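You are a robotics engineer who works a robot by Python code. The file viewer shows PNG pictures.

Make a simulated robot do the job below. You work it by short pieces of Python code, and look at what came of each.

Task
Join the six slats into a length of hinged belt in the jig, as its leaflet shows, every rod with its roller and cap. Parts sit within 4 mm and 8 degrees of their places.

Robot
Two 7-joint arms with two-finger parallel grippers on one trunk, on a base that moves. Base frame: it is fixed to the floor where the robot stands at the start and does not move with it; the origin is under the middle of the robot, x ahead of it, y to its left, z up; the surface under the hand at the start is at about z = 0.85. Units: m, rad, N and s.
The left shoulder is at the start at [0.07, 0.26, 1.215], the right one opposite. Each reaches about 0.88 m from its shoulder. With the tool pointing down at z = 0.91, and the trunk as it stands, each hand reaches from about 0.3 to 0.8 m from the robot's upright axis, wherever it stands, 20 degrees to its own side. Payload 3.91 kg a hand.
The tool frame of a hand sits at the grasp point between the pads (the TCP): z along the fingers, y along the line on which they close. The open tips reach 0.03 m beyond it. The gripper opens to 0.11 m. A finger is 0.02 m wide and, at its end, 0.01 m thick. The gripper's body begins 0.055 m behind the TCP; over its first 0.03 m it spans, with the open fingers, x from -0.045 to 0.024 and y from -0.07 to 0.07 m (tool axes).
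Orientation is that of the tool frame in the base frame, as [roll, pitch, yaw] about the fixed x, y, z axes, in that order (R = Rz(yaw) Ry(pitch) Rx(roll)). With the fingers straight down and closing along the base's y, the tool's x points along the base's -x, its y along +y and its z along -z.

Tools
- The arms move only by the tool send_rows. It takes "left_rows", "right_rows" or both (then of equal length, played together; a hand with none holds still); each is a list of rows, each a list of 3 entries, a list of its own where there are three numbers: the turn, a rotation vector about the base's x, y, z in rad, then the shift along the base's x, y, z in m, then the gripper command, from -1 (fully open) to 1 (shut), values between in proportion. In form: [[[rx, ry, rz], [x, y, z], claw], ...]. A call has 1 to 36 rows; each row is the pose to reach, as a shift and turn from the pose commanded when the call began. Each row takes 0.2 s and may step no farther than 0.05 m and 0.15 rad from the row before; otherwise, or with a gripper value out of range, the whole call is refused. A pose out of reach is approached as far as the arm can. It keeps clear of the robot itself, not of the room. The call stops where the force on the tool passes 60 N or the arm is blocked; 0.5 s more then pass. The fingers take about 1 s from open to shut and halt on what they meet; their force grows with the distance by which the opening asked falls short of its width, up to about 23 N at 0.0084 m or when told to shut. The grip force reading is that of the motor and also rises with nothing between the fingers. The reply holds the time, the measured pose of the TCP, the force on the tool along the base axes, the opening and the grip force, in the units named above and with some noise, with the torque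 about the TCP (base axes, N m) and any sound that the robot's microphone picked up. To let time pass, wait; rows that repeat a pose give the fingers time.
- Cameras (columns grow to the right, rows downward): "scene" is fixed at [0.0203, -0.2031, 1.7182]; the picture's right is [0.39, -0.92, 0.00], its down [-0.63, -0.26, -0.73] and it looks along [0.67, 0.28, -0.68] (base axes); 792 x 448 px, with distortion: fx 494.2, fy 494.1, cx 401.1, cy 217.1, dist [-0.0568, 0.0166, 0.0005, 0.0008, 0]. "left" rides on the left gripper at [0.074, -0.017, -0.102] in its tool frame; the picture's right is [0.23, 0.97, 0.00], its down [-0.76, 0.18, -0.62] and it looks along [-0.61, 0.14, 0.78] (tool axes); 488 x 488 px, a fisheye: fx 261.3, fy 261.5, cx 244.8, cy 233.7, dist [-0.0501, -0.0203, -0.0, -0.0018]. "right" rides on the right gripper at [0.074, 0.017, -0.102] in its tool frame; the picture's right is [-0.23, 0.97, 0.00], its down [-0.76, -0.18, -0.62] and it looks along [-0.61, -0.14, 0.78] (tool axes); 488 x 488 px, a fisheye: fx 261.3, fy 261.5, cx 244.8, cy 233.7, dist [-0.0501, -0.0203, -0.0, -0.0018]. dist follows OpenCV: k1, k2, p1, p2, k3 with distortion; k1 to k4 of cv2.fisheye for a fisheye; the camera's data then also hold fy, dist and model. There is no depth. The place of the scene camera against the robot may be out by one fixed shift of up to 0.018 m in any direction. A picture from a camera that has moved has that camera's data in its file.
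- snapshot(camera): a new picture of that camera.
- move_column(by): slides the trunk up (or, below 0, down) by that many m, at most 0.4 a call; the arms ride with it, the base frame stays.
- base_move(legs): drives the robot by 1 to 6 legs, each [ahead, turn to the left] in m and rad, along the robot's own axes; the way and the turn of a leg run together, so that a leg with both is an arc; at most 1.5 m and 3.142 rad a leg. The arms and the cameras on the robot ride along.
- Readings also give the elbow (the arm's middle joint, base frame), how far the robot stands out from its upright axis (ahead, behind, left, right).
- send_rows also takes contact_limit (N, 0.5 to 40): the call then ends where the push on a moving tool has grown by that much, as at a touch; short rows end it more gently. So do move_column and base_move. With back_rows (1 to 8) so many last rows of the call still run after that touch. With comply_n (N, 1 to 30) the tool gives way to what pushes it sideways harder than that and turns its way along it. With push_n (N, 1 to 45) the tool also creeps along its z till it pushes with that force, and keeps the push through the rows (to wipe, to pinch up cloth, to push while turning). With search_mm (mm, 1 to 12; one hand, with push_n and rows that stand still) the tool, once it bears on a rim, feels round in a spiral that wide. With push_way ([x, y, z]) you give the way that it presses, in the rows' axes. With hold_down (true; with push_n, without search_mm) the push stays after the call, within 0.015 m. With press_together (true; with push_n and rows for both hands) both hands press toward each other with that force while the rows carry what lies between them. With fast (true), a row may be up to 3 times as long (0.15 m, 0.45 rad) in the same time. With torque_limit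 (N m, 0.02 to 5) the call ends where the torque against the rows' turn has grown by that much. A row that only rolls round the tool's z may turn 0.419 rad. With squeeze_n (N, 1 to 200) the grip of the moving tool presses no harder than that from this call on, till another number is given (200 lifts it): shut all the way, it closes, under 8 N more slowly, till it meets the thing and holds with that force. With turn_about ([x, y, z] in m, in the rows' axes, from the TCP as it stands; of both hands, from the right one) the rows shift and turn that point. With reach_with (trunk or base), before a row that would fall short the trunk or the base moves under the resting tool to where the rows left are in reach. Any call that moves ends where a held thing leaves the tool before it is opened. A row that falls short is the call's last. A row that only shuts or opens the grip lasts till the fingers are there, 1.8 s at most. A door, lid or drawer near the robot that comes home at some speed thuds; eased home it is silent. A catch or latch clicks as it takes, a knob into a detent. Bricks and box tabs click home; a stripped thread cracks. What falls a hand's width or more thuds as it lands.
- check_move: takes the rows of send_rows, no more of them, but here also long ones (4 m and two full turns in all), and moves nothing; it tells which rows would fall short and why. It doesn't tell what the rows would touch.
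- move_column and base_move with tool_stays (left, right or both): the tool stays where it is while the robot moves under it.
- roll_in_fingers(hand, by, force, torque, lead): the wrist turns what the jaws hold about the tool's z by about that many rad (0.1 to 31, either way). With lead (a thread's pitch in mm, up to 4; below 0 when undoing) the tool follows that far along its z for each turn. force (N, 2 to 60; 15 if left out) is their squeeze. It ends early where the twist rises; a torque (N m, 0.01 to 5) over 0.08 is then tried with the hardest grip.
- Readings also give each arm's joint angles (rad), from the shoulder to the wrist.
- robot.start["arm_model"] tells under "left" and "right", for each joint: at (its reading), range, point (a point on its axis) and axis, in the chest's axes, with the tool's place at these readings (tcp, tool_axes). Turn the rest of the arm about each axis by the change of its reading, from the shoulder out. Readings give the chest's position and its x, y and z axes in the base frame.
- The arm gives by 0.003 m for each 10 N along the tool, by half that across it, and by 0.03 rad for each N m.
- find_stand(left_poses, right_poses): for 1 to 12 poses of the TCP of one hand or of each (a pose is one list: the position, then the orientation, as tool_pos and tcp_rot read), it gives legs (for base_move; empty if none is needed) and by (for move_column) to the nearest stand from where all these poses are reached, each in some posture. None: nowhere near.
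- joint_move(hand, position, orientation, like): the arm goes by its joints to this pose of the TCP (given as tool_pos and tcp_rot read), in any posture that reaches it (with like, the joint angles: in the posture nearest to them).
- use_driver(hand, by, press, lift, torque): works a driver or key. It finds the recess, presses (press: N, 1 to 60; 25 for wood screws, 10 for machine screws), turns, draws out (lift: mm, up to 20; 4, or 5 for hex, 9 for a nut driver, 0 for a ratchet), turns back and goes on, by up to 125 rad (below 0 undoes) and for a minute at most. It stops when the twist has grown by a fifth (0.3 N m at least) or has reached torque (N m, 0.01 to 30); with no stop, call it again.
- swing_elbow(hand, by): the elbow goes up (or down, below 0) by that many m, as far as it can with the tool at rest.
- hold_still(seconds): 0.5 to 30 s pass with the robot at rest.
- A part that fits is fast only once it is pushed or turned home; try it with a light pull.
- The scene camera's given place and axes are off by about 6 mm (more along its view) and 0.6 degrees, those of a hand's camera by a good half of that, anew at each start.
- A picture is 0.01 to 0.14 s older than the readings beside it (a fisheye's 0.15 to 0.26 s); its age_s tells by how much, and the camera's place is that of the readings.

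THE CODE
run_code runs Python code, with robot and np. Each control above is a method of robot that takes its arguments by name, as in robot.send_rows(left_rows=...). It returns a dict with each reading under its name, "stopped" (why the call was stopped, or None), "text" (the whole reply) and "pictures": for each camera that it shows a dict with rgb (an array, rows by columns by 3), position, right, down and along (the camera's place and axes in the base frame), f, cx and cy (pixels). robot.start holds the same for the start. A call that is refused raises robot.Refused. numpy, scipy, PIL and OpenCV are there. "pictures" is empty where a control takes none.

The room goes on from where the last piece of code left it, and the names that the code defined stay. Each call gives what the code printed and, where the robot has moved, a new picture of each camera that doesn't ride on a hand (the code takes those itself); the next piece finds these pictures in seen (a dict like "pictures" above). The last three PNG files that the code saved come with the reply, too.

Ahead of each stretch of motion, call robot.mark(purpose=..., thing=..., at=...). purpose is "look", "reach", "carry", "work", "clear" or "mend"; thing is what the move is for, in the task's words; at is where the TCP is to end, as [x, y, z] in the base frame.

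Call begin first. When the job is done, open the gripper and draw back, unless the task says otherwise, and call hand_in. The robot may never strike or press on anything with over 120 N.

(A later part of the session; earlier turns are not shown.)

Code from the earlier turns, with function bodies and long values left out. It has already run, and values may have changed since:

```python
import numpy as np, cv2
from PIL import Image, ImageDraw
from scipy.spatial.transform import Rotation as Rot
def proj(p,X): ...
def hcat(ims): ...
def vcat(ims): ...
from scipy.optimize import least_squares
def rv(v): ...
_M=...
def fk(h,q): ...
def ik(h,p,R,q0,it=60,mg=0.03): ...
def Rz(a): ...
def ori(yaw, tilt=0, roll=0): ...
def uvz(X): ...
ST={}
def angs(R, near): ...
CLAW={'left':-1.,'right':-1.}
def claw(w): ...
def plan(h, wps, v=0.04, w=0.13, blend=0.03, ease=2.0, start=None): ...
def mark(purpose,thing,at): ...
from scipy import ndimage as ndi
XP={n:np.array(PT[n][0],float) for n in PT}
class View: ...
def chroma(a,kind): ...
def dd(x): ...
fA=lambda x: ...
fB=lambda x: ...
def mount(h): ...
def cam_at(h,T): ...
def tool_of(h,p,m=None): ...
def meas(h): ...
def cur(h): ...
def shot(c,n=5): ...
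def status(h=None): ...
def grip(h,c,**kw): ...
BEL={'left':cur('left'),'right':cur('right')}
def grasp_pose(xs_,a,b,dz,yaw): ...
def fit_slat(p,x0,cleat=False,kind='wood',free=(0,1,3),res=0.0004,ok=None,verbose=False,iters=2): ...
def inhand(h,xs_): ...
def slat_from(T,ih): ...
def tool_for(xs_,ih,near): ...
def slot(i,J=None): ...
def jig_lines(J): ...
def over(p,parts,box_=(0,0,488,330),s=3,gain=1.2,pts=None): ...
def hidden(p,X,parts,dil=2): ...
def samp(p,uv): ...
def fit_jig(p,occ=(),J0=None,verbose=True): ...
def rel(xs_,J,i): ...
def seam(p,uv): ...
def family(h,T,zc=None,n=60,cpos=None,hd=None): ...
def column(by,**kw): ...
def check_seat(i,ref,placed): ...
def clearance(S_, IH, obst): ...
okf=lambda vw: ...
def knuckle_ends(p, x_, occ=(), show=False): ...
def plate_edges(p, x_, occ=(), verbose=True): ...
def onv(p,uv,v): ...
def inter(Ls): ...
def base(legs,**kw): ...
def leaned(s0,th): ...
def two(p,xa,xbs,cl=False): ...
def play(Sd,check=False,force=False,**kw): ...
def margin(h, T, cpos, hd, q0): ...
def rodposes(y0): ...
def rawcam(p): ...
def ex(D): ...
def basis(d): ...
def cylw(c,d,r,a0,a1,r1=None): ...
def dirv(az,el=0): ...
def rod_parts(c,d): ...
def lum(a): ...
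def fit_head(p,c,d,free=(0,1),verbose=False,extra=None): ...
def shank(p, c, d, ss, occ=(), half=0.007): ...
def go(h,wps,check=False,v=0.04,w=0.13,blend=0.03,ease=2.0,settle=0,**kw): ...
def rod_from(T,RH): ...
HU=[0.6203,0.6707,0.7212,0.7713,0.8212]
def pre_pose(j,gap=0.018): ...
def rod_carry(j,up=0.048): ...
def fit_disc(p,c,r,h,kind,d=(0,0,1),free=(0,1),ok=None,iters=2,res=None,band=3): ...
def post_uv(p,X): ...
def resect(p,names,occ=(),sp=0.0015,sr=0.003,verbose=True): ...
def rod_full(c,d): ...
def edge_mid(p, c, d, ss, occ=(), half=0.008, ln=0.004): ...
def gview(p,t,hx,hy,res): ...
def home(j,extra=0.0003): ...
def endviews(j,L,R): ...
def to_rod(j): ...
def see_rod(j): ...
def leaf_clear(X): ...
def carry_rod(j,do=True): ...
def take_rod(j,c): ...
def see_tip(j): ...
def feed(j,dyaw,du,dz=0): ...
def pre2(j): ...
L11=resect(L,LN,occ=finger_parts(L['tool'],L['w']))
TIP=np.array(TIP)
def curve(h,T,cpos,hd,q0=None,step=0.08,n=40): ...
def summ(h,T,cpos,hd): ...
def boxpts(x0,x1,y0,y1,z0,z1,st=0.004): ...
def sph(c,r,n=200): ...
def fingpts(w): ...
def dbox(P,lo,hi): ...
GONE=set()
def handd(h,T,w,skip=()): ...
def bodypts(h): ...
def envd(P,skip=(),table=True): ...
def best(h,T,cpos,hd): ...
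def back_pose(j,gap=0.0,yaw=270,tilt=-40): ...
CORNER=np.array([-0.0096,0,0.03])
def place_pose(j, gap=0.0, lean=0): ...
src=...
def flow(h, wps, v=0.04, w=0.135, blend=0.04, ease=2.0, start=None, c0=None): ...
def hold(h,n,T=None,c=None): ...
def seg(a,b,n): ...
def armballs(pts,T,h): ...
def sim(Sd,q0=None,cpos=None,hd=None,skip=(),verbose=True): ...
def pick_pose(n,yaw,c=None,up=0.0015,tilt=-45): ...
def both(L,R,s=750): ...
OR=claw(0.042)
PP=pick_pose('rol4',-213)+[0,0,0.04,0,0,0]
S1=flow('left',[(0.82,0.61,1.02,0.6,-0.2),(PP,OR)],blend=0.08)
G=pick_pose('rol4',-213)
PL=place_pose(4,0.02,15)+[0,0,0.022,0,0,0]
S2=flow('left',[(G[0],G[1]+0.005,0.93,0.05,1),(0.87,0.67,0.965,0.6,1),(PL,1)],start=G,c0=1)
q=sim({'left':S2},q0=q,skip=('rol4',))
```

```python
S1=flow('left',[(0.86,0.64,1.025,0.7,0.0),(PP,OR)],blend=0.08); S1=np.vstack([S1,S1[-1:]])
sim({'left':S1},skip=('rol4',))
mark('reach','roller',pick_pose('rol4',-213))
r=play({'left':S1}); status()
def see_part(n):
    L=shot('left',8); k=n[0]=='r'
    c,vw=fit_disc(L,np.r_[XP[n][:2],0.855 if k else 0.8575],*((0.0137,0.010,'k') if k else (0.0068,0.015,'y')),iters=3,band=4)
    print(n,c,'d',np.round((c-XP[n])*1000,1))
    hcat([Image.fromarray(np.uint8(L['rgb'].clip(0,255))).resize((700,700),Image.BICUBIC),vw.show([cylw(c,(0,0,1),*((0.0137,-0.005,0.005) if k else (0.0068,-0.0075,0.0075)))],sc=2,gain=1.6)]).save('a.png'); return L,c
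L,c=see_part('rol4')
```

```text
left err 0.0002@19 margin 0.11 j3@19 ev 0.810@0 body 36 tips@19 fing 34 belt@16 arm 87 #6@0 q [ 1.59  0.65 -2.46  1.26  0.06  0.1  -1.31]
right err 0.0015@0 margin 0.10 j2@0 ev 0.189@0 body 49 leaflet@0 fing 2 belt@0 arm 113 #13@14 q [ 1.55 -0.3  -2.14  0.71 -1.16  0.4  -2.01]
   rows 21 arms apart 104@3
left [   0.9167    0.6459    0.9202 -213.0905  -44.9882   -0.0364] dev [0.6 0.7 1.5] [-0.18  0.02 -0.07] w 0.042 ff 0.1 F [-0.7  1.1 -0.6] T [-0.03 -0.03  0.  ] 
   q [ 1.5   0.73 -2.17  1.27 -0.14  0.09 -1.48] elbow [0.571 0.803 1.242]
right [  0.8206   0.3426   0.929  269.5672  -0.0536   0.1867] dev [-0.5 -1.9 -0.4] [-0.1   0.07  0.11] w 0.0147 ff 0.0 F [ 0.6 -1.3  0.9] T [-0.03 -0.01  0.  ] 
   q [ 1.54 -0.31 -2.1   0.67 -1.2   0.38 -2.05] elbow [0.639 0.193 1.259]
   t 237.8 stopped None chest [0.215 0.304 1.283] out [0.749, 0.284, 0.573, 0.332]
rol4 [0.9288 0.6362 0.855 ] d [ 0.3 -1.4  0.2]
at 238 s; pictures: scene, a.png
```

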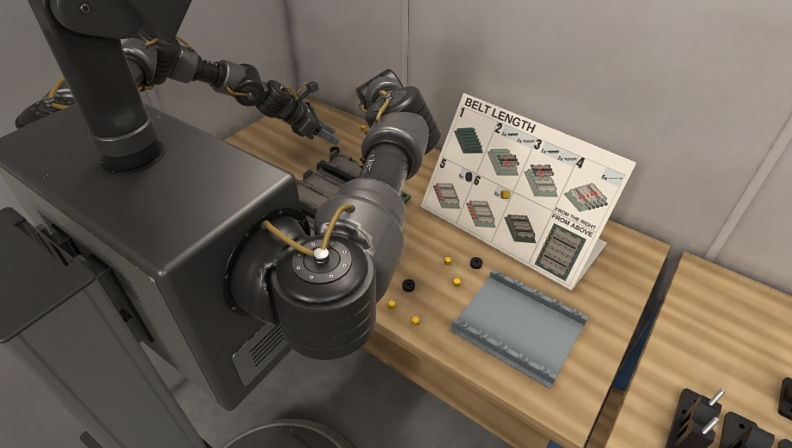

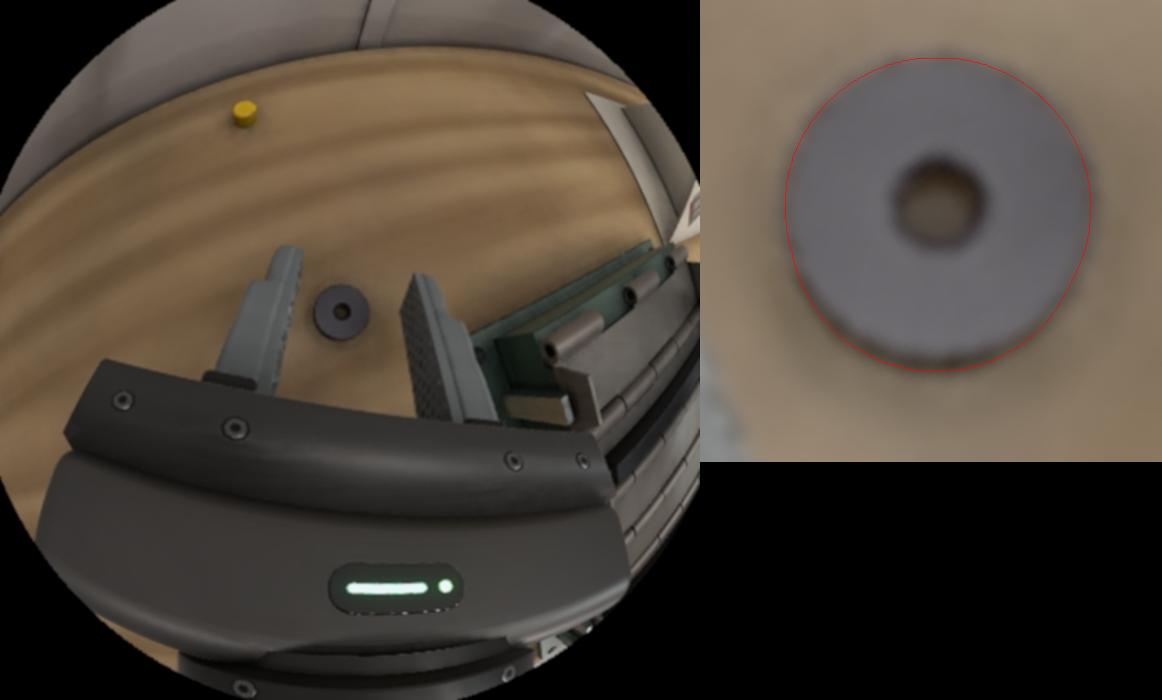

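```python
G=pick_pose('rol4',-213,c,up=0.001)
r=go('left',[np.r_[G,OR]],v=0.005,ease=1,settle=1,contact_limit=3); status('left')
La=shot('left',5)
if not r['stopped']:
    grip('left',1); status('left')
Lb=shot('left',8)
hcat([View(p,c,0.035,0.035,0.0001,ax=ori(*G[3:6])[:,1]).show(gain=1.6) for p in(La,Lb)]).save('a.png')
```

```text
left [   0.9167    0.6441    0.879  -213.      -45.        0.    ] dev [ 0.1 -0.7  0.2] [-0.18  0.02 -0.07] w 0.042 ff 0.0 F [-0.   0.1 -1.1] T [-0.01 -0.   -0.03] 
   q [ 1.4   0.69 -2.16  1.17 -0.08  0.11 -1.5 ] elbow [0.576 0.789 1.216]
   t 240.2 stopped None chest [0.215 0.305 1.283] out [0.749, 0.284, 0.559, 0.331]
left [   0.9167    0.6441    0.879  -213.      -45.        0.    ] dev [ 0.3 -0.8 -0.1] [-0.19  0.01 -0.06] w 0.0265 ff 22.7 F [-0.9 -0.4 -0.4] T [-0.    0.01 -0.02] 
   q [ 1.4   0.68 -2.16  1.17 -0.08  0.11 -1.5 ] elbow [0.576 0.789 1.216]
   t 241.2 stopped None chest [0.215 0.305 1.283] out [0.745, 0.284, 0.558, 0.332]
at 241 s; pictures: scene, a.png
```

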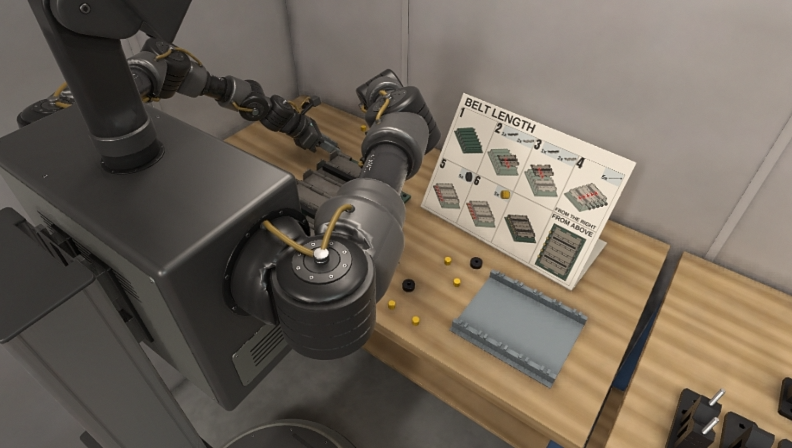

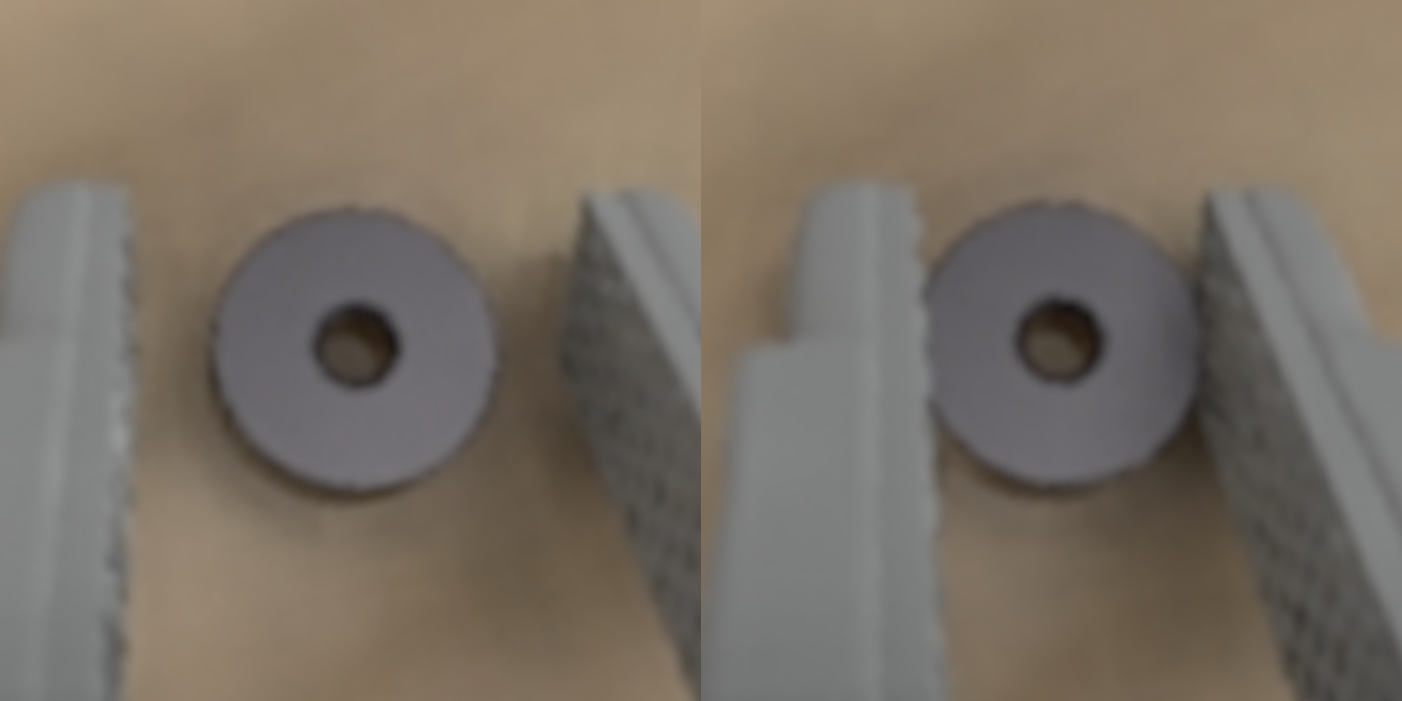

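```python
Rg=ori(*G[3:6]); cb,_=fit_disc(Lb,c,0.0137,0.010,'k'); IHc=Rg.T@(cb-G[:3]); IHd=Rg.T@np.array([0,0,-1.]); print(IHc,IHd,np.round((cb-c)*1000,1))
PL=place_pose(4,0.018,0)+[0,0,0.022,0,0,0]
S2=flow('left',[(G[0],G[1]+0.005,0.92,0.03,1,0.025),(0.875,0.675,0.965,0.55,1),(PL,1,0.025)]); S2=np.vstack([S2,S2[-1:]])
GONE.add('rol4'); sim({'left':S2})
mark('carry','roller',place_pose(4,-0.015))
r=play({'left':S2}); status('left')
L=shot('left',10)
Rt=ori(*L['tool'][3:6]); rc=L['tool'][:3]+Rt@IHc; rd=Rt@IHd; print(rc,rd)
tips=[cylw(t,(0,1,0),0.003,-0.025,-0.0045) for t in TIP]+[cylw(t,(0,1,0),0.0012,-0.001,0) for t in TIP]
vw=View(L,TIP[4]+[-0.02,0,0.008],0.06,0.035,0.00008,ax=(-1,0,0))
vcat([vw.show(gain=1.8),vw.show(tips+[cylw(rc,rd,0.0137,-0.005,0.005),cylw(rc,rd,0.004,-0.005,-0.0049)],each=True,gain=1.8)]).save('a.png')
Image.fromarray(np.uint8(L['rgb'].clip(0,255))).resize((900,900),Image.BICUBIC).save('b.png')
```

```text
[-0.0064  0.0002  0.0276] [-0.7071  0.      0.7071] [ 0.4 -0.5  0. ]
left err 0.0001@20 margin 0.36 j5@20 ev 0.804@3 body 25 tips@0 fing 17 tips@20 arm 93 #6@3 q [ 1.36  0.68 -1.66  0.89 -1.1   0.78  0.28]
right err 0.0002@0 margin 0.10 j2@0 ev 0.191@0 body 49 leaflet@0 fing 2 belt@0 arm 112 #13@21 q [ 1.56 -0.3  -2.15  0.72 -1.16  0.41 -2.  ]
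   rows 22 arms apart 165@3
left [  0.8209   0.6362   0.9429 -90.092   44.9562  -0.0722] dev [-0.3 -1.7  0.4] [-0.18 -0.09 -0.14] w 0.0265 ff 22.6 F [-0.1  0.2 -0.3] T [-0.01  0.01  0.03] 
   q [ 1.36  0.67 -1.66  0.87 -1.11  0.78  0.26] elbow [0.581 0.784 1.214]
   t 245.8 stopped None chest [0.216 0.304 1.287] out [0.671, 0.284, 0.539, 0.332]
[0.8211 0.6122 0.9279] [-0.0016 -1.     -0.0008]
at 246 s; pictures: scene, a.png, b.png
```

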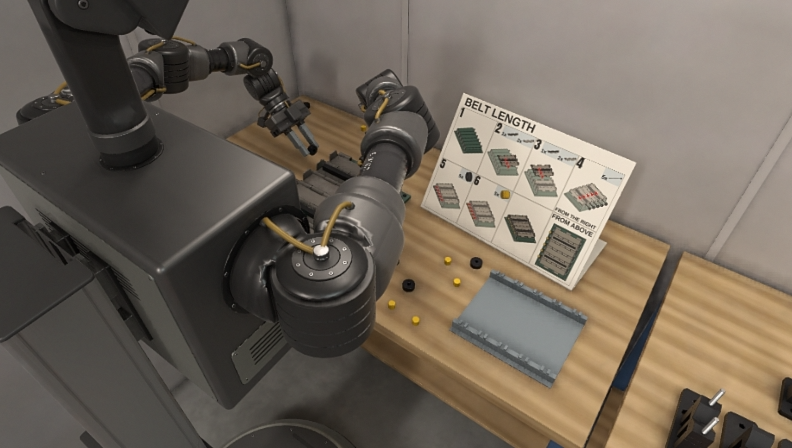

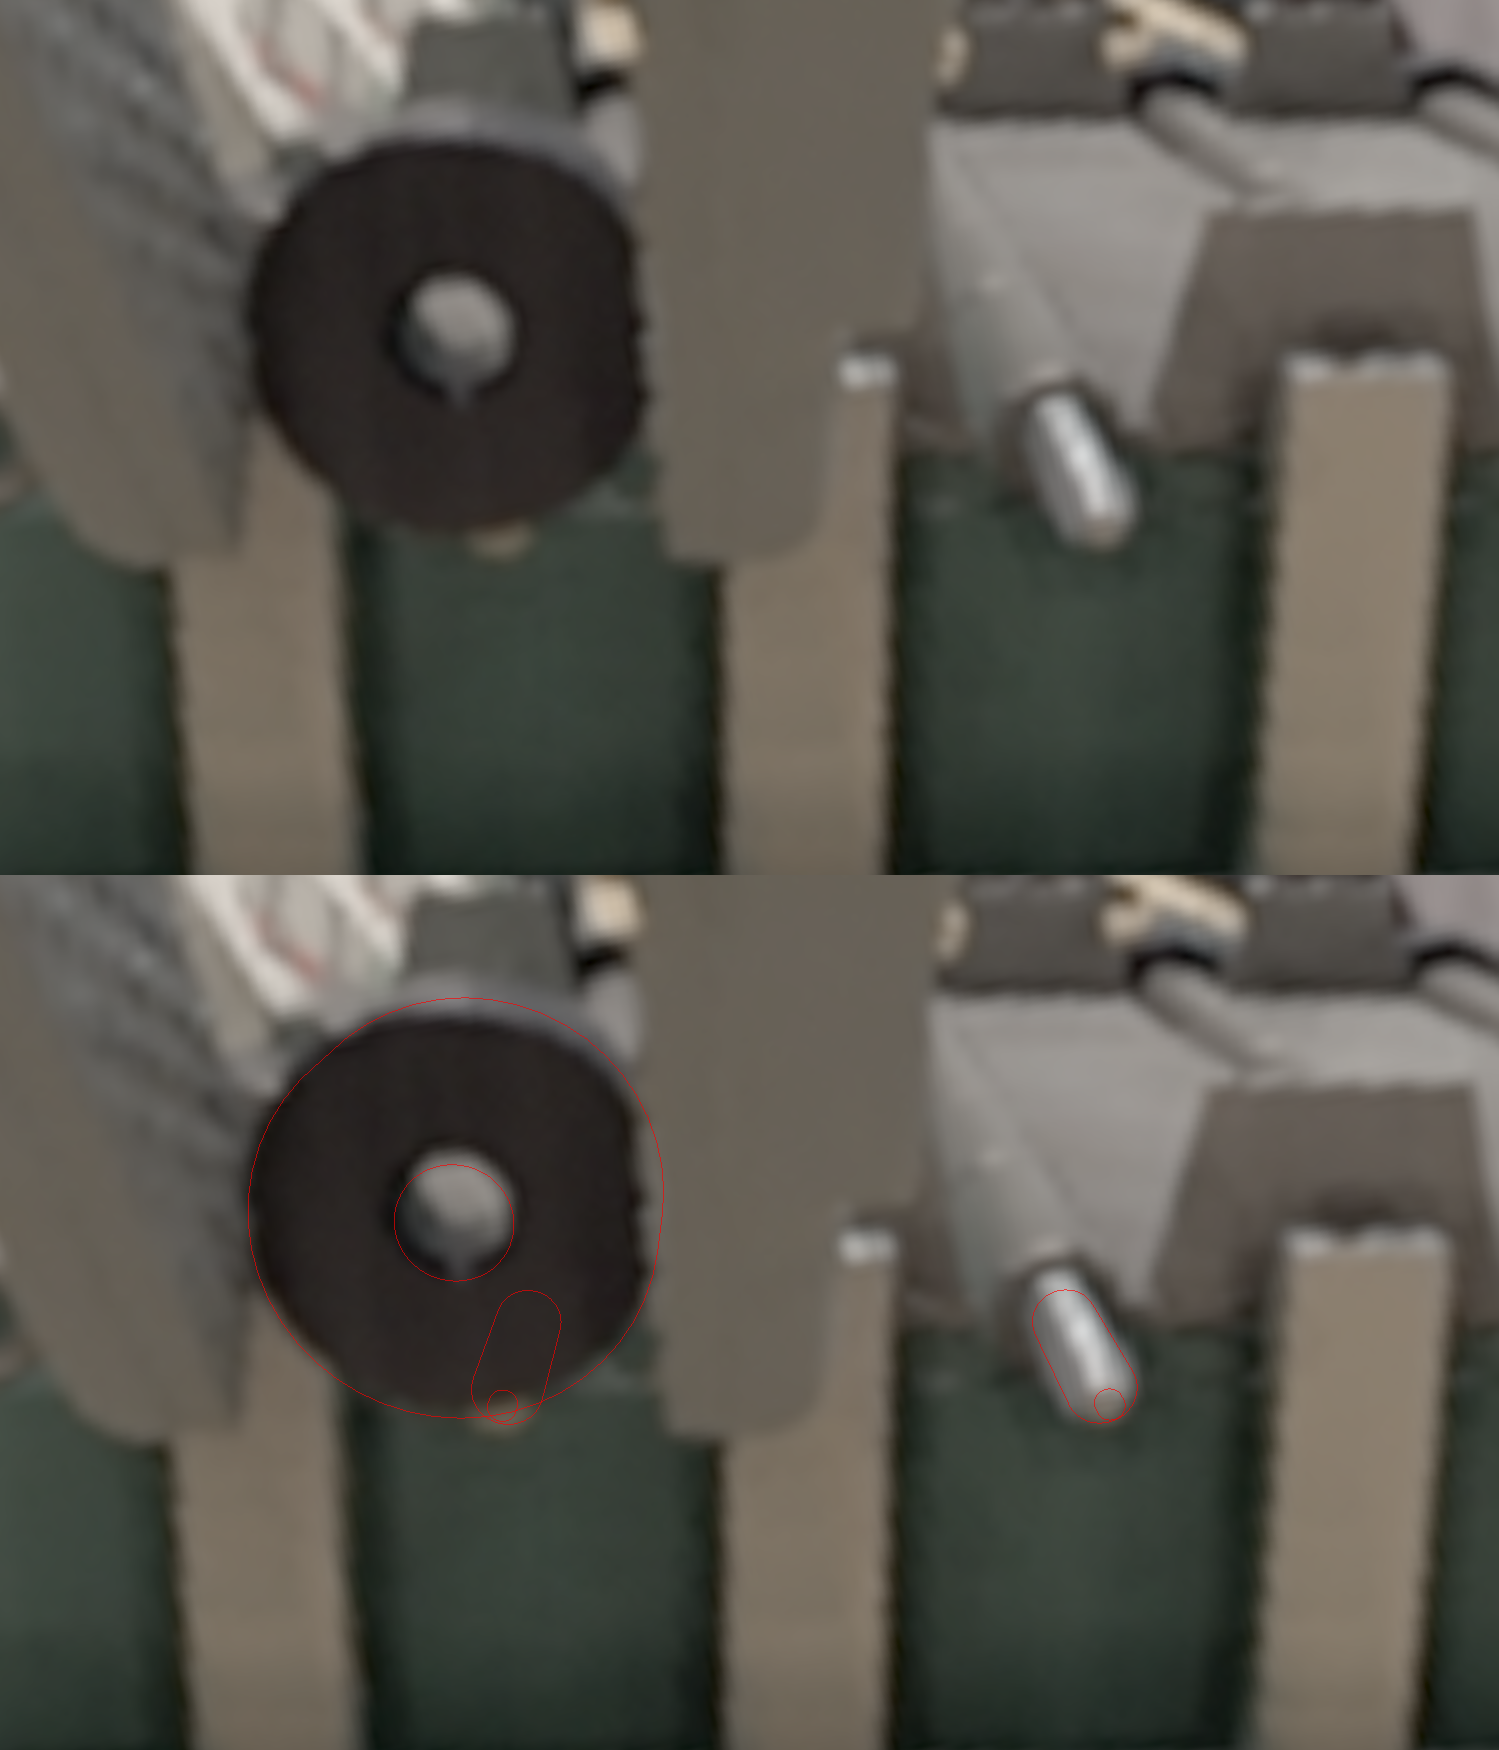

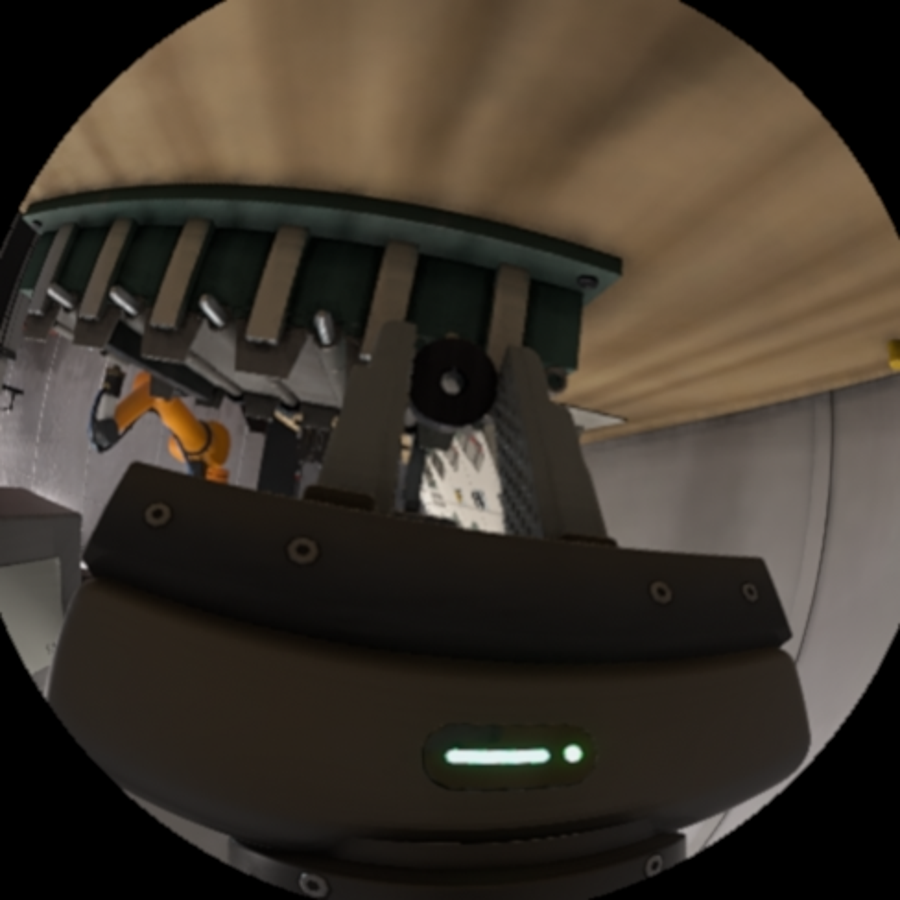

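```python
def ring_fit(p,c,d,r,ang_ok,sign,w=0.002):
    # centre of a round edge on the plane through c across d; sign +1: brighter outside
    d,e,f=basis(d); c=c.copy(); g=np.arange(-w,w+1e-9,0.00005); A=np.radians(np.arange(0,360,6.))
    for it in range(3):
        N=np.cos(A)[:,None]*e+np.sin(A)[:,None]*f; k=ang_ok(N); N=N[k]
        pr=samp(p,proj(p,(c+N[:,None]*(r+g)[None,:,None]).reshape(-1,3))).reshape(len(N),len(g),3).mean(-1)
        gr=sign*ndi.gaussian_filter1d(np.sqrt(pr.clip(1)),4,axis=1,order=1); i=gr[:,3:-3].argmax(1)+3; wt=np.clip(gr[np.arange(len(N)),i],0,None); wt=np.minimum(wt/np.median(wt),1)
        M=np.c_[N@e,N@f,np.ones(len(N))]; s=least_squares(lambda x:np.r_[wt*(M@x-g[i])/1e-4,x[2]/1e-4],np.zeros(3),loss='cauchy',x_scale=1e-4).x; c=c+s[0]*e+s[1]*f
    return c,r+s[2]
def face_fit(L,kind,IH):
    T=L['tool']; Rt=ori(*T[3:6]); d=Rt@IHd; h,r=(0.005,0.0137) if kind=='r' else (0.0075,0.0068)
    c=T[:3]+Rt@IH-d*h
    c1,r1=ring_fit(L,c,d,r,lambda N:(N@Rt[:,1]>-0.8)&(N@Rt[:,1]<0.8),1 if kind=='r' else -1)
    return c1,r1,c
c1,r1,c0=face_fit(L,'r',IHc); c2,r2=ring_fit(L,c0,rd,0.0041,lambda N:N[:,2]>-0.5,-1); print(np.round((c1-c0)*1e3,2),r1,np.round((c2-c0)*1e3,2),r2)
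hole=(c1+c2)/2; aim=np.array([0.8216,0,0.9060]); T=cur('left')
A=T+[aim[0]-hole[0],-0.009,aim[2]-hole[2],0,0,0]; E=A.copy(); E[1]=0.5758+0.028
S=plan('left',[np.r_[A,1],np.r_[E,1]],v=0.005,blend=0.004,ease=1)
mark('work','roller onto rod 5',E)
r=play({'left':np.vstack([S,S[-1:]])},contact_limit=4,gain=0); status()
L2=shot('left',8); View(L2,TIP[4]+[-0.01,0,0.004],0.05,0.03,0.00008,ax=(-1,0,0)).show(gain=1.8).save('a.png')
```

```text
[-0.13 -0.    0.69] 0.013684861492529687 [-0.24 -0.    1.14] 0.0036504610463087973
left [  0.8216   0.6038   0.9201 -90.092   44.9562  -0.0722] dev [-1.1  0.2 -0.2] [ 0.32 -0.13 -0.08] w 0.0265 ff 23.0 F [ 0.3 -0.5 -0.3] T [0.01 0.02 0.02] 
   q [ 1.29  0.65 -1.59  0.92 -1.06  0.69  0.32] elbow [0.584 0.776 1.195]
right [  0.8206   0.3426   0.929  269.5672  -0.0536   0.1867] dev [-0.5 -1.9 -0.4] [-0.1   0.07  0.11] w 0.0148 ff 0.4 F [ 0.2 -1.  -0.8] T [-0.02 -0.    0.02] 
   q [ 1.53 -0.31 -2.11  0.66 -1.2   0.38 -2.05] elbow [0.639 0.194 1.258]
   t 248.5 stopped None chest [0.216 0.304 1.286] out [0.67, 0.284, 0.528, 0.332]
at 249 s; pictures: scene, a.png
```

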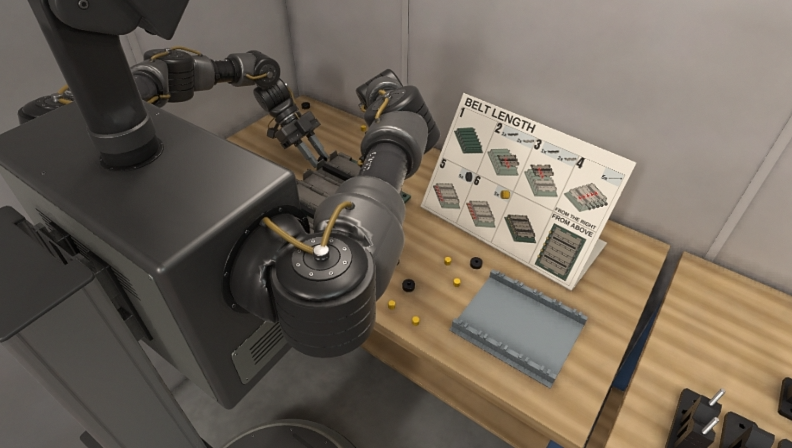

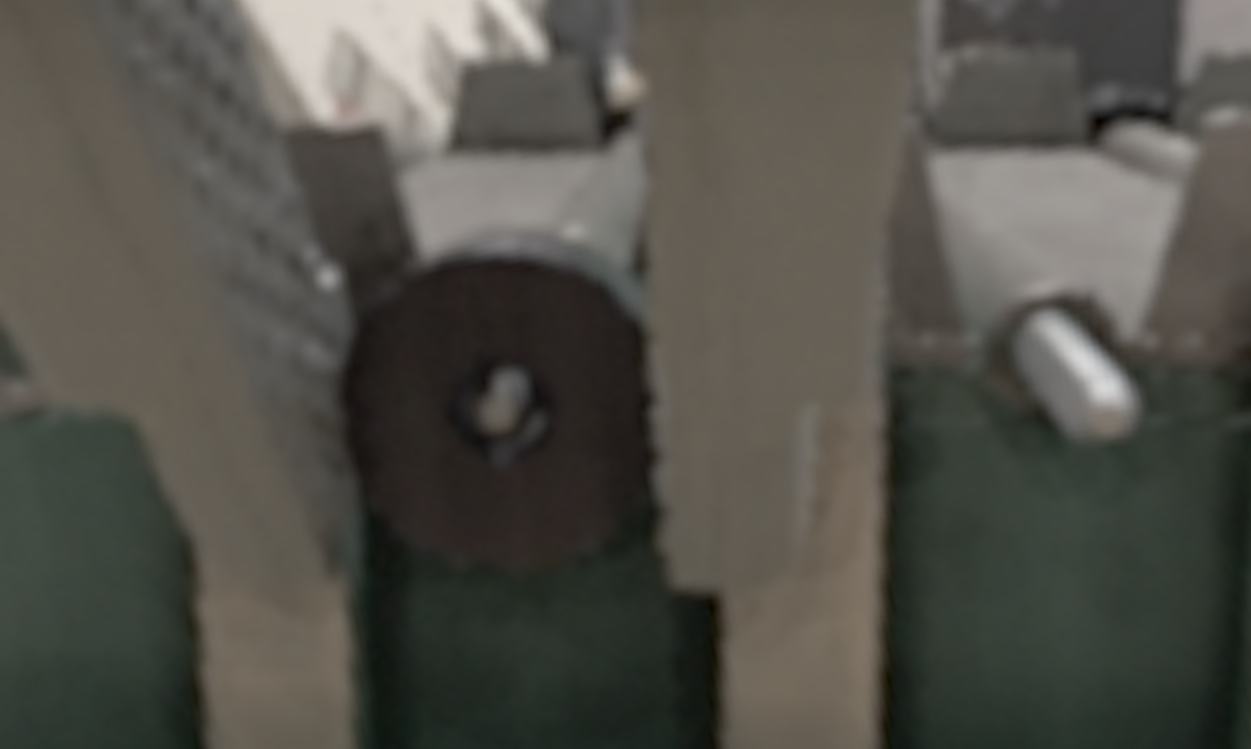

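```python
Rt=ori(*L2['tool'][3:6]); T0=L['tool']; IH=ori(*T0[3:6]).T@(c1+rd*0.005-T0[:3]); print(IH)
rc2=L2['tool'][:3]+Rt@IH; c3,r3,c0=face_fit(L2,'r',IH); print(rc2,c3,np.round((c3-c0)*1e3,2),r3)
def tipparts(t): return [cylw(t,(0,1,0),0.003,-0.025,-0.0045),cylw(t,(0,1,0),0.0014,-0.0001,0)]
vw=View(L2,TIP[4]+[-0.025,0,0.0],0.048,0.02,0.00006,ax=(-1,0,0))
vcat([vw.show(gain=2.0),vw.show(tipparts(TIP[4])+tipparts(TIP[3])+[cylw(rc2,rd,0.0137,-0.005,-0.0049),cylw(rc2,rd,0.004,-0.005,-0.0049)],each=True,gain=2.0)]).save('a.png')
S_=shot('scene',10); vs=View(S_,TIP[4],0.06,0.05,0.00015,ax=(0,-1,0)); hcat([vs.show(gain=1.6),vs.show(tipparts(TIP[4])+[cylw(rc2,rd,0.0137,-0.005,0.005)],each=True,gain=1.6)]).save('b.png')
```

```text
[-0.0069  0.0001  0.0271]
[0.8216 0.5798 0.9058] [0.8217 0.5848 0.906 ] [ 0.07 -0.    0.27] 0.013397913128504552
at 249 s; pictures: a.png, b.png
```

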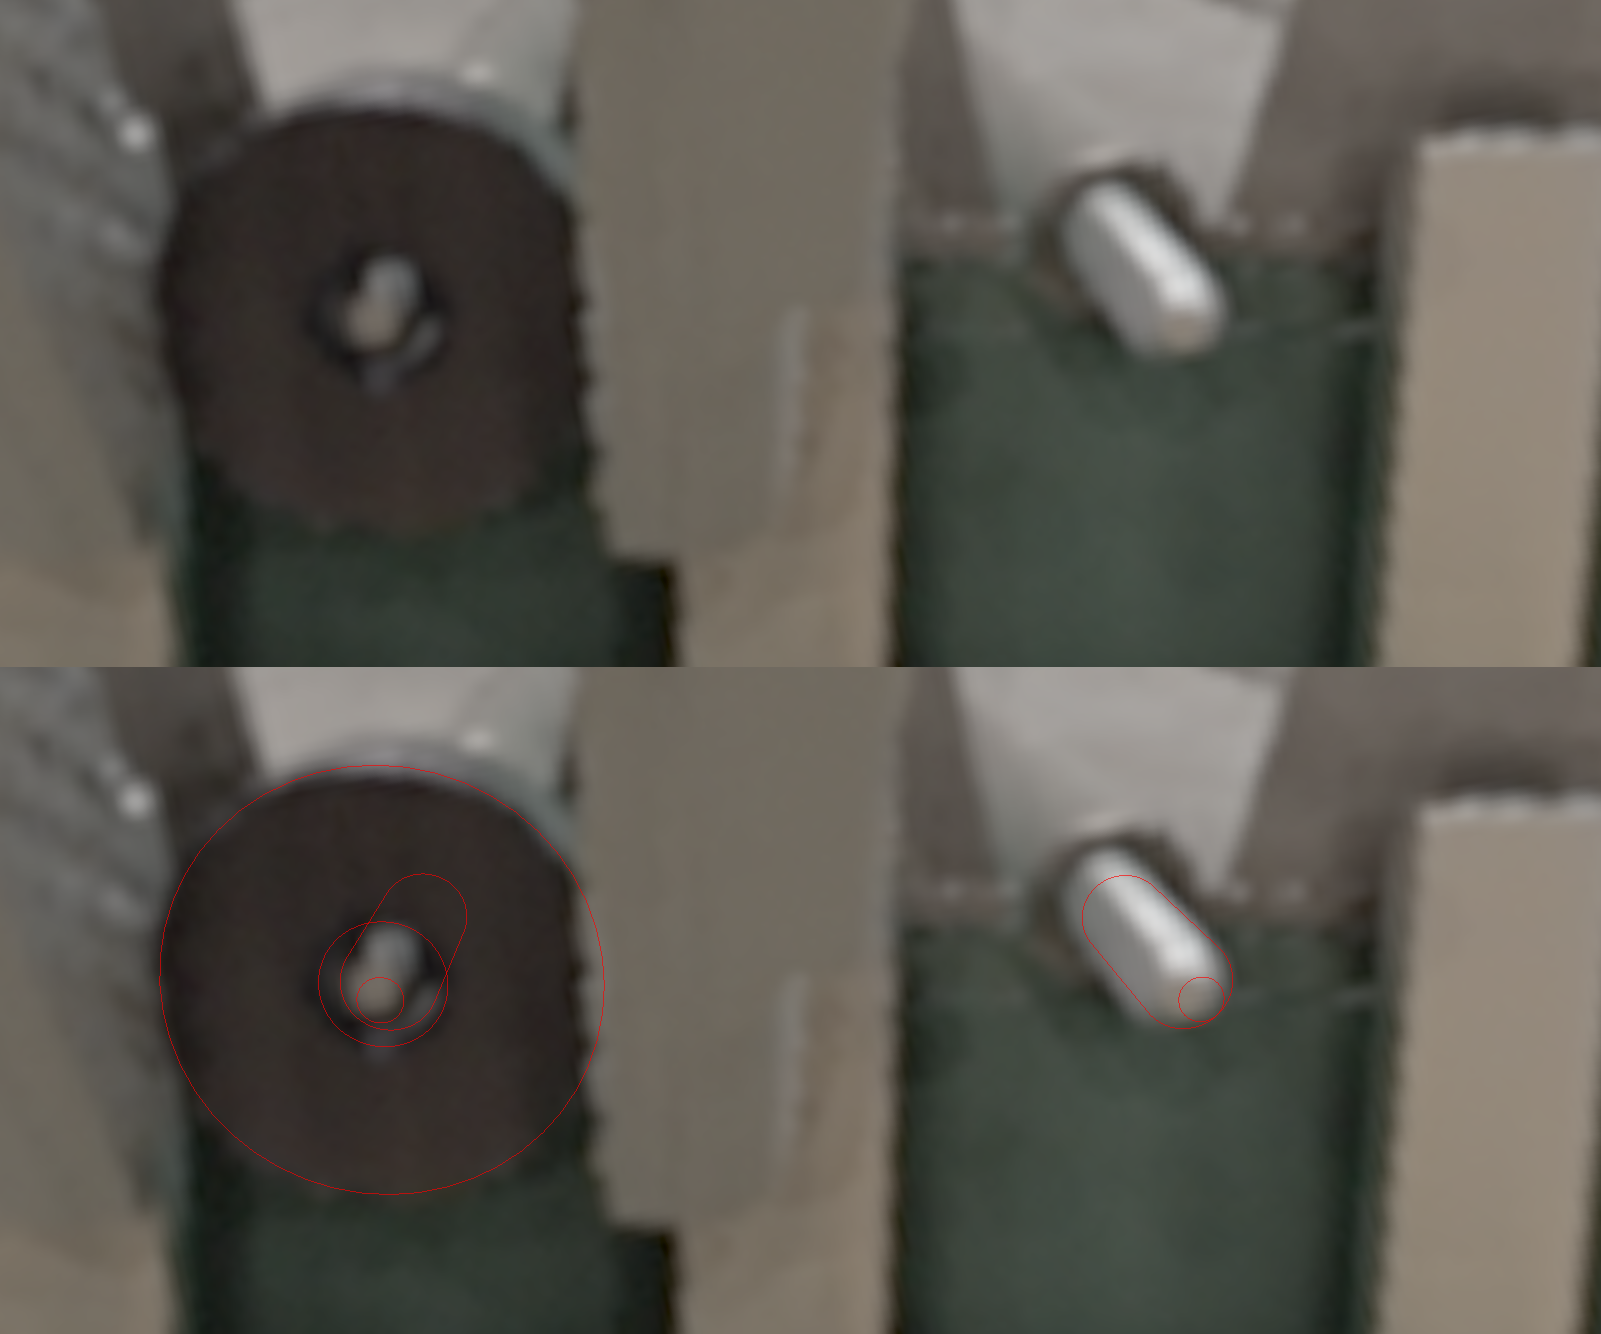

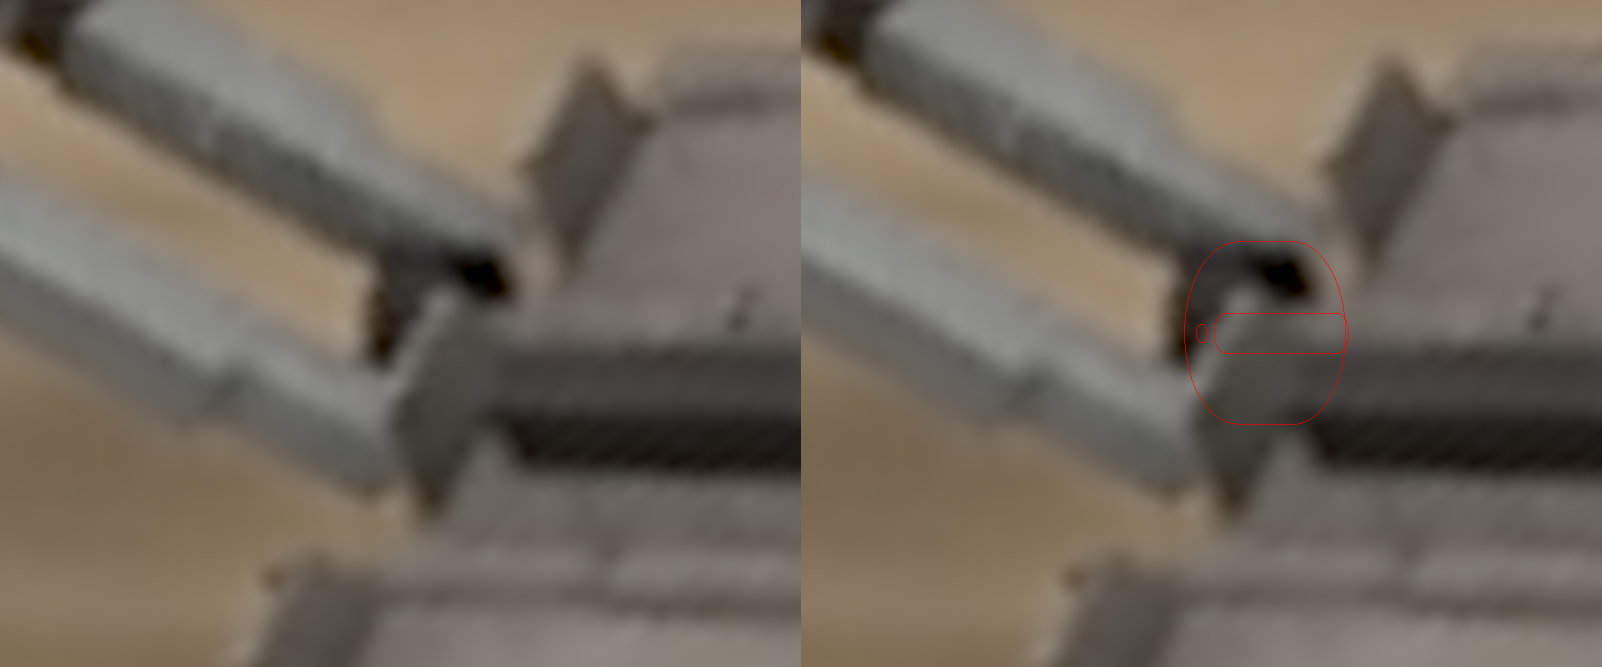

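```python
def roller_home(j):
    T=cur('left'); a=T.copy(); a[1]+=0.0125; n=claw(0.014); b=T.copy(); b[1]=0.5765+0.028
    mark('work','roller pushed home on rod %d'%(j+1),b)
    grip('left',claw(0.033))
    S=plan('left',[np.r_[a,claw(0.033)]],v=0.008,ease=1); play({'left':np.vstack([S,np.r_[a,n],np.r_[a,n]])},gain=0)
    r=go('left',[np.r_[b,n]],v=0.005,ease=1,settle=1,contact_limit=3); status('left'); return r
r=roller_home(4)
L3=shot('left',8); vw=View(L3,TIP[4]+[-0.025,0,0.0],0.048,0.02,0.00006,ax=(-1,0,0))
ph=lambda j:cylw(np.r_[TIP[j][0],0.5715,TIP[j][2]-0.001],(0,1,0),0.0137,-0.005,0.005)
vcat([vw.show(gain=2.0),vw.show(tipparts(TIP[4])+tipparts(TIP[3])+[ph(4)],each=True,gain=2.0)]).save('a.png')
S_=shot('scene',10); vs=View(S_,TIP[4],0.06,0.05,0.00015,ax=(0,-1,0)); hcat([vs.show(gain=1.6),vs.show([ph(4)],each=True,gain=1.6)]).save('b.png')
```

```text
left [  0.8216   0.6045   0.9201 -90.092   44.9562  -0.0722] dev [-0.8  0.6  0.8] [ 0.26 -0.16 -0.08] w 0.0139 ff 0.1 F [-0.5  0.4 -0.6] T [0.01 0.01 0.02] 
   q [ 1.29  0.65 -1.58  0.92 -1.07  0.69  0.32] elbow [0.584 0.775 1.197]
   t 252.2 stopped None chest [0.216 0.304 1.287] out [0.67, 0.284, 0.529, 0.332]
at 252 s; pictures: scene, a.png, b.png
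```

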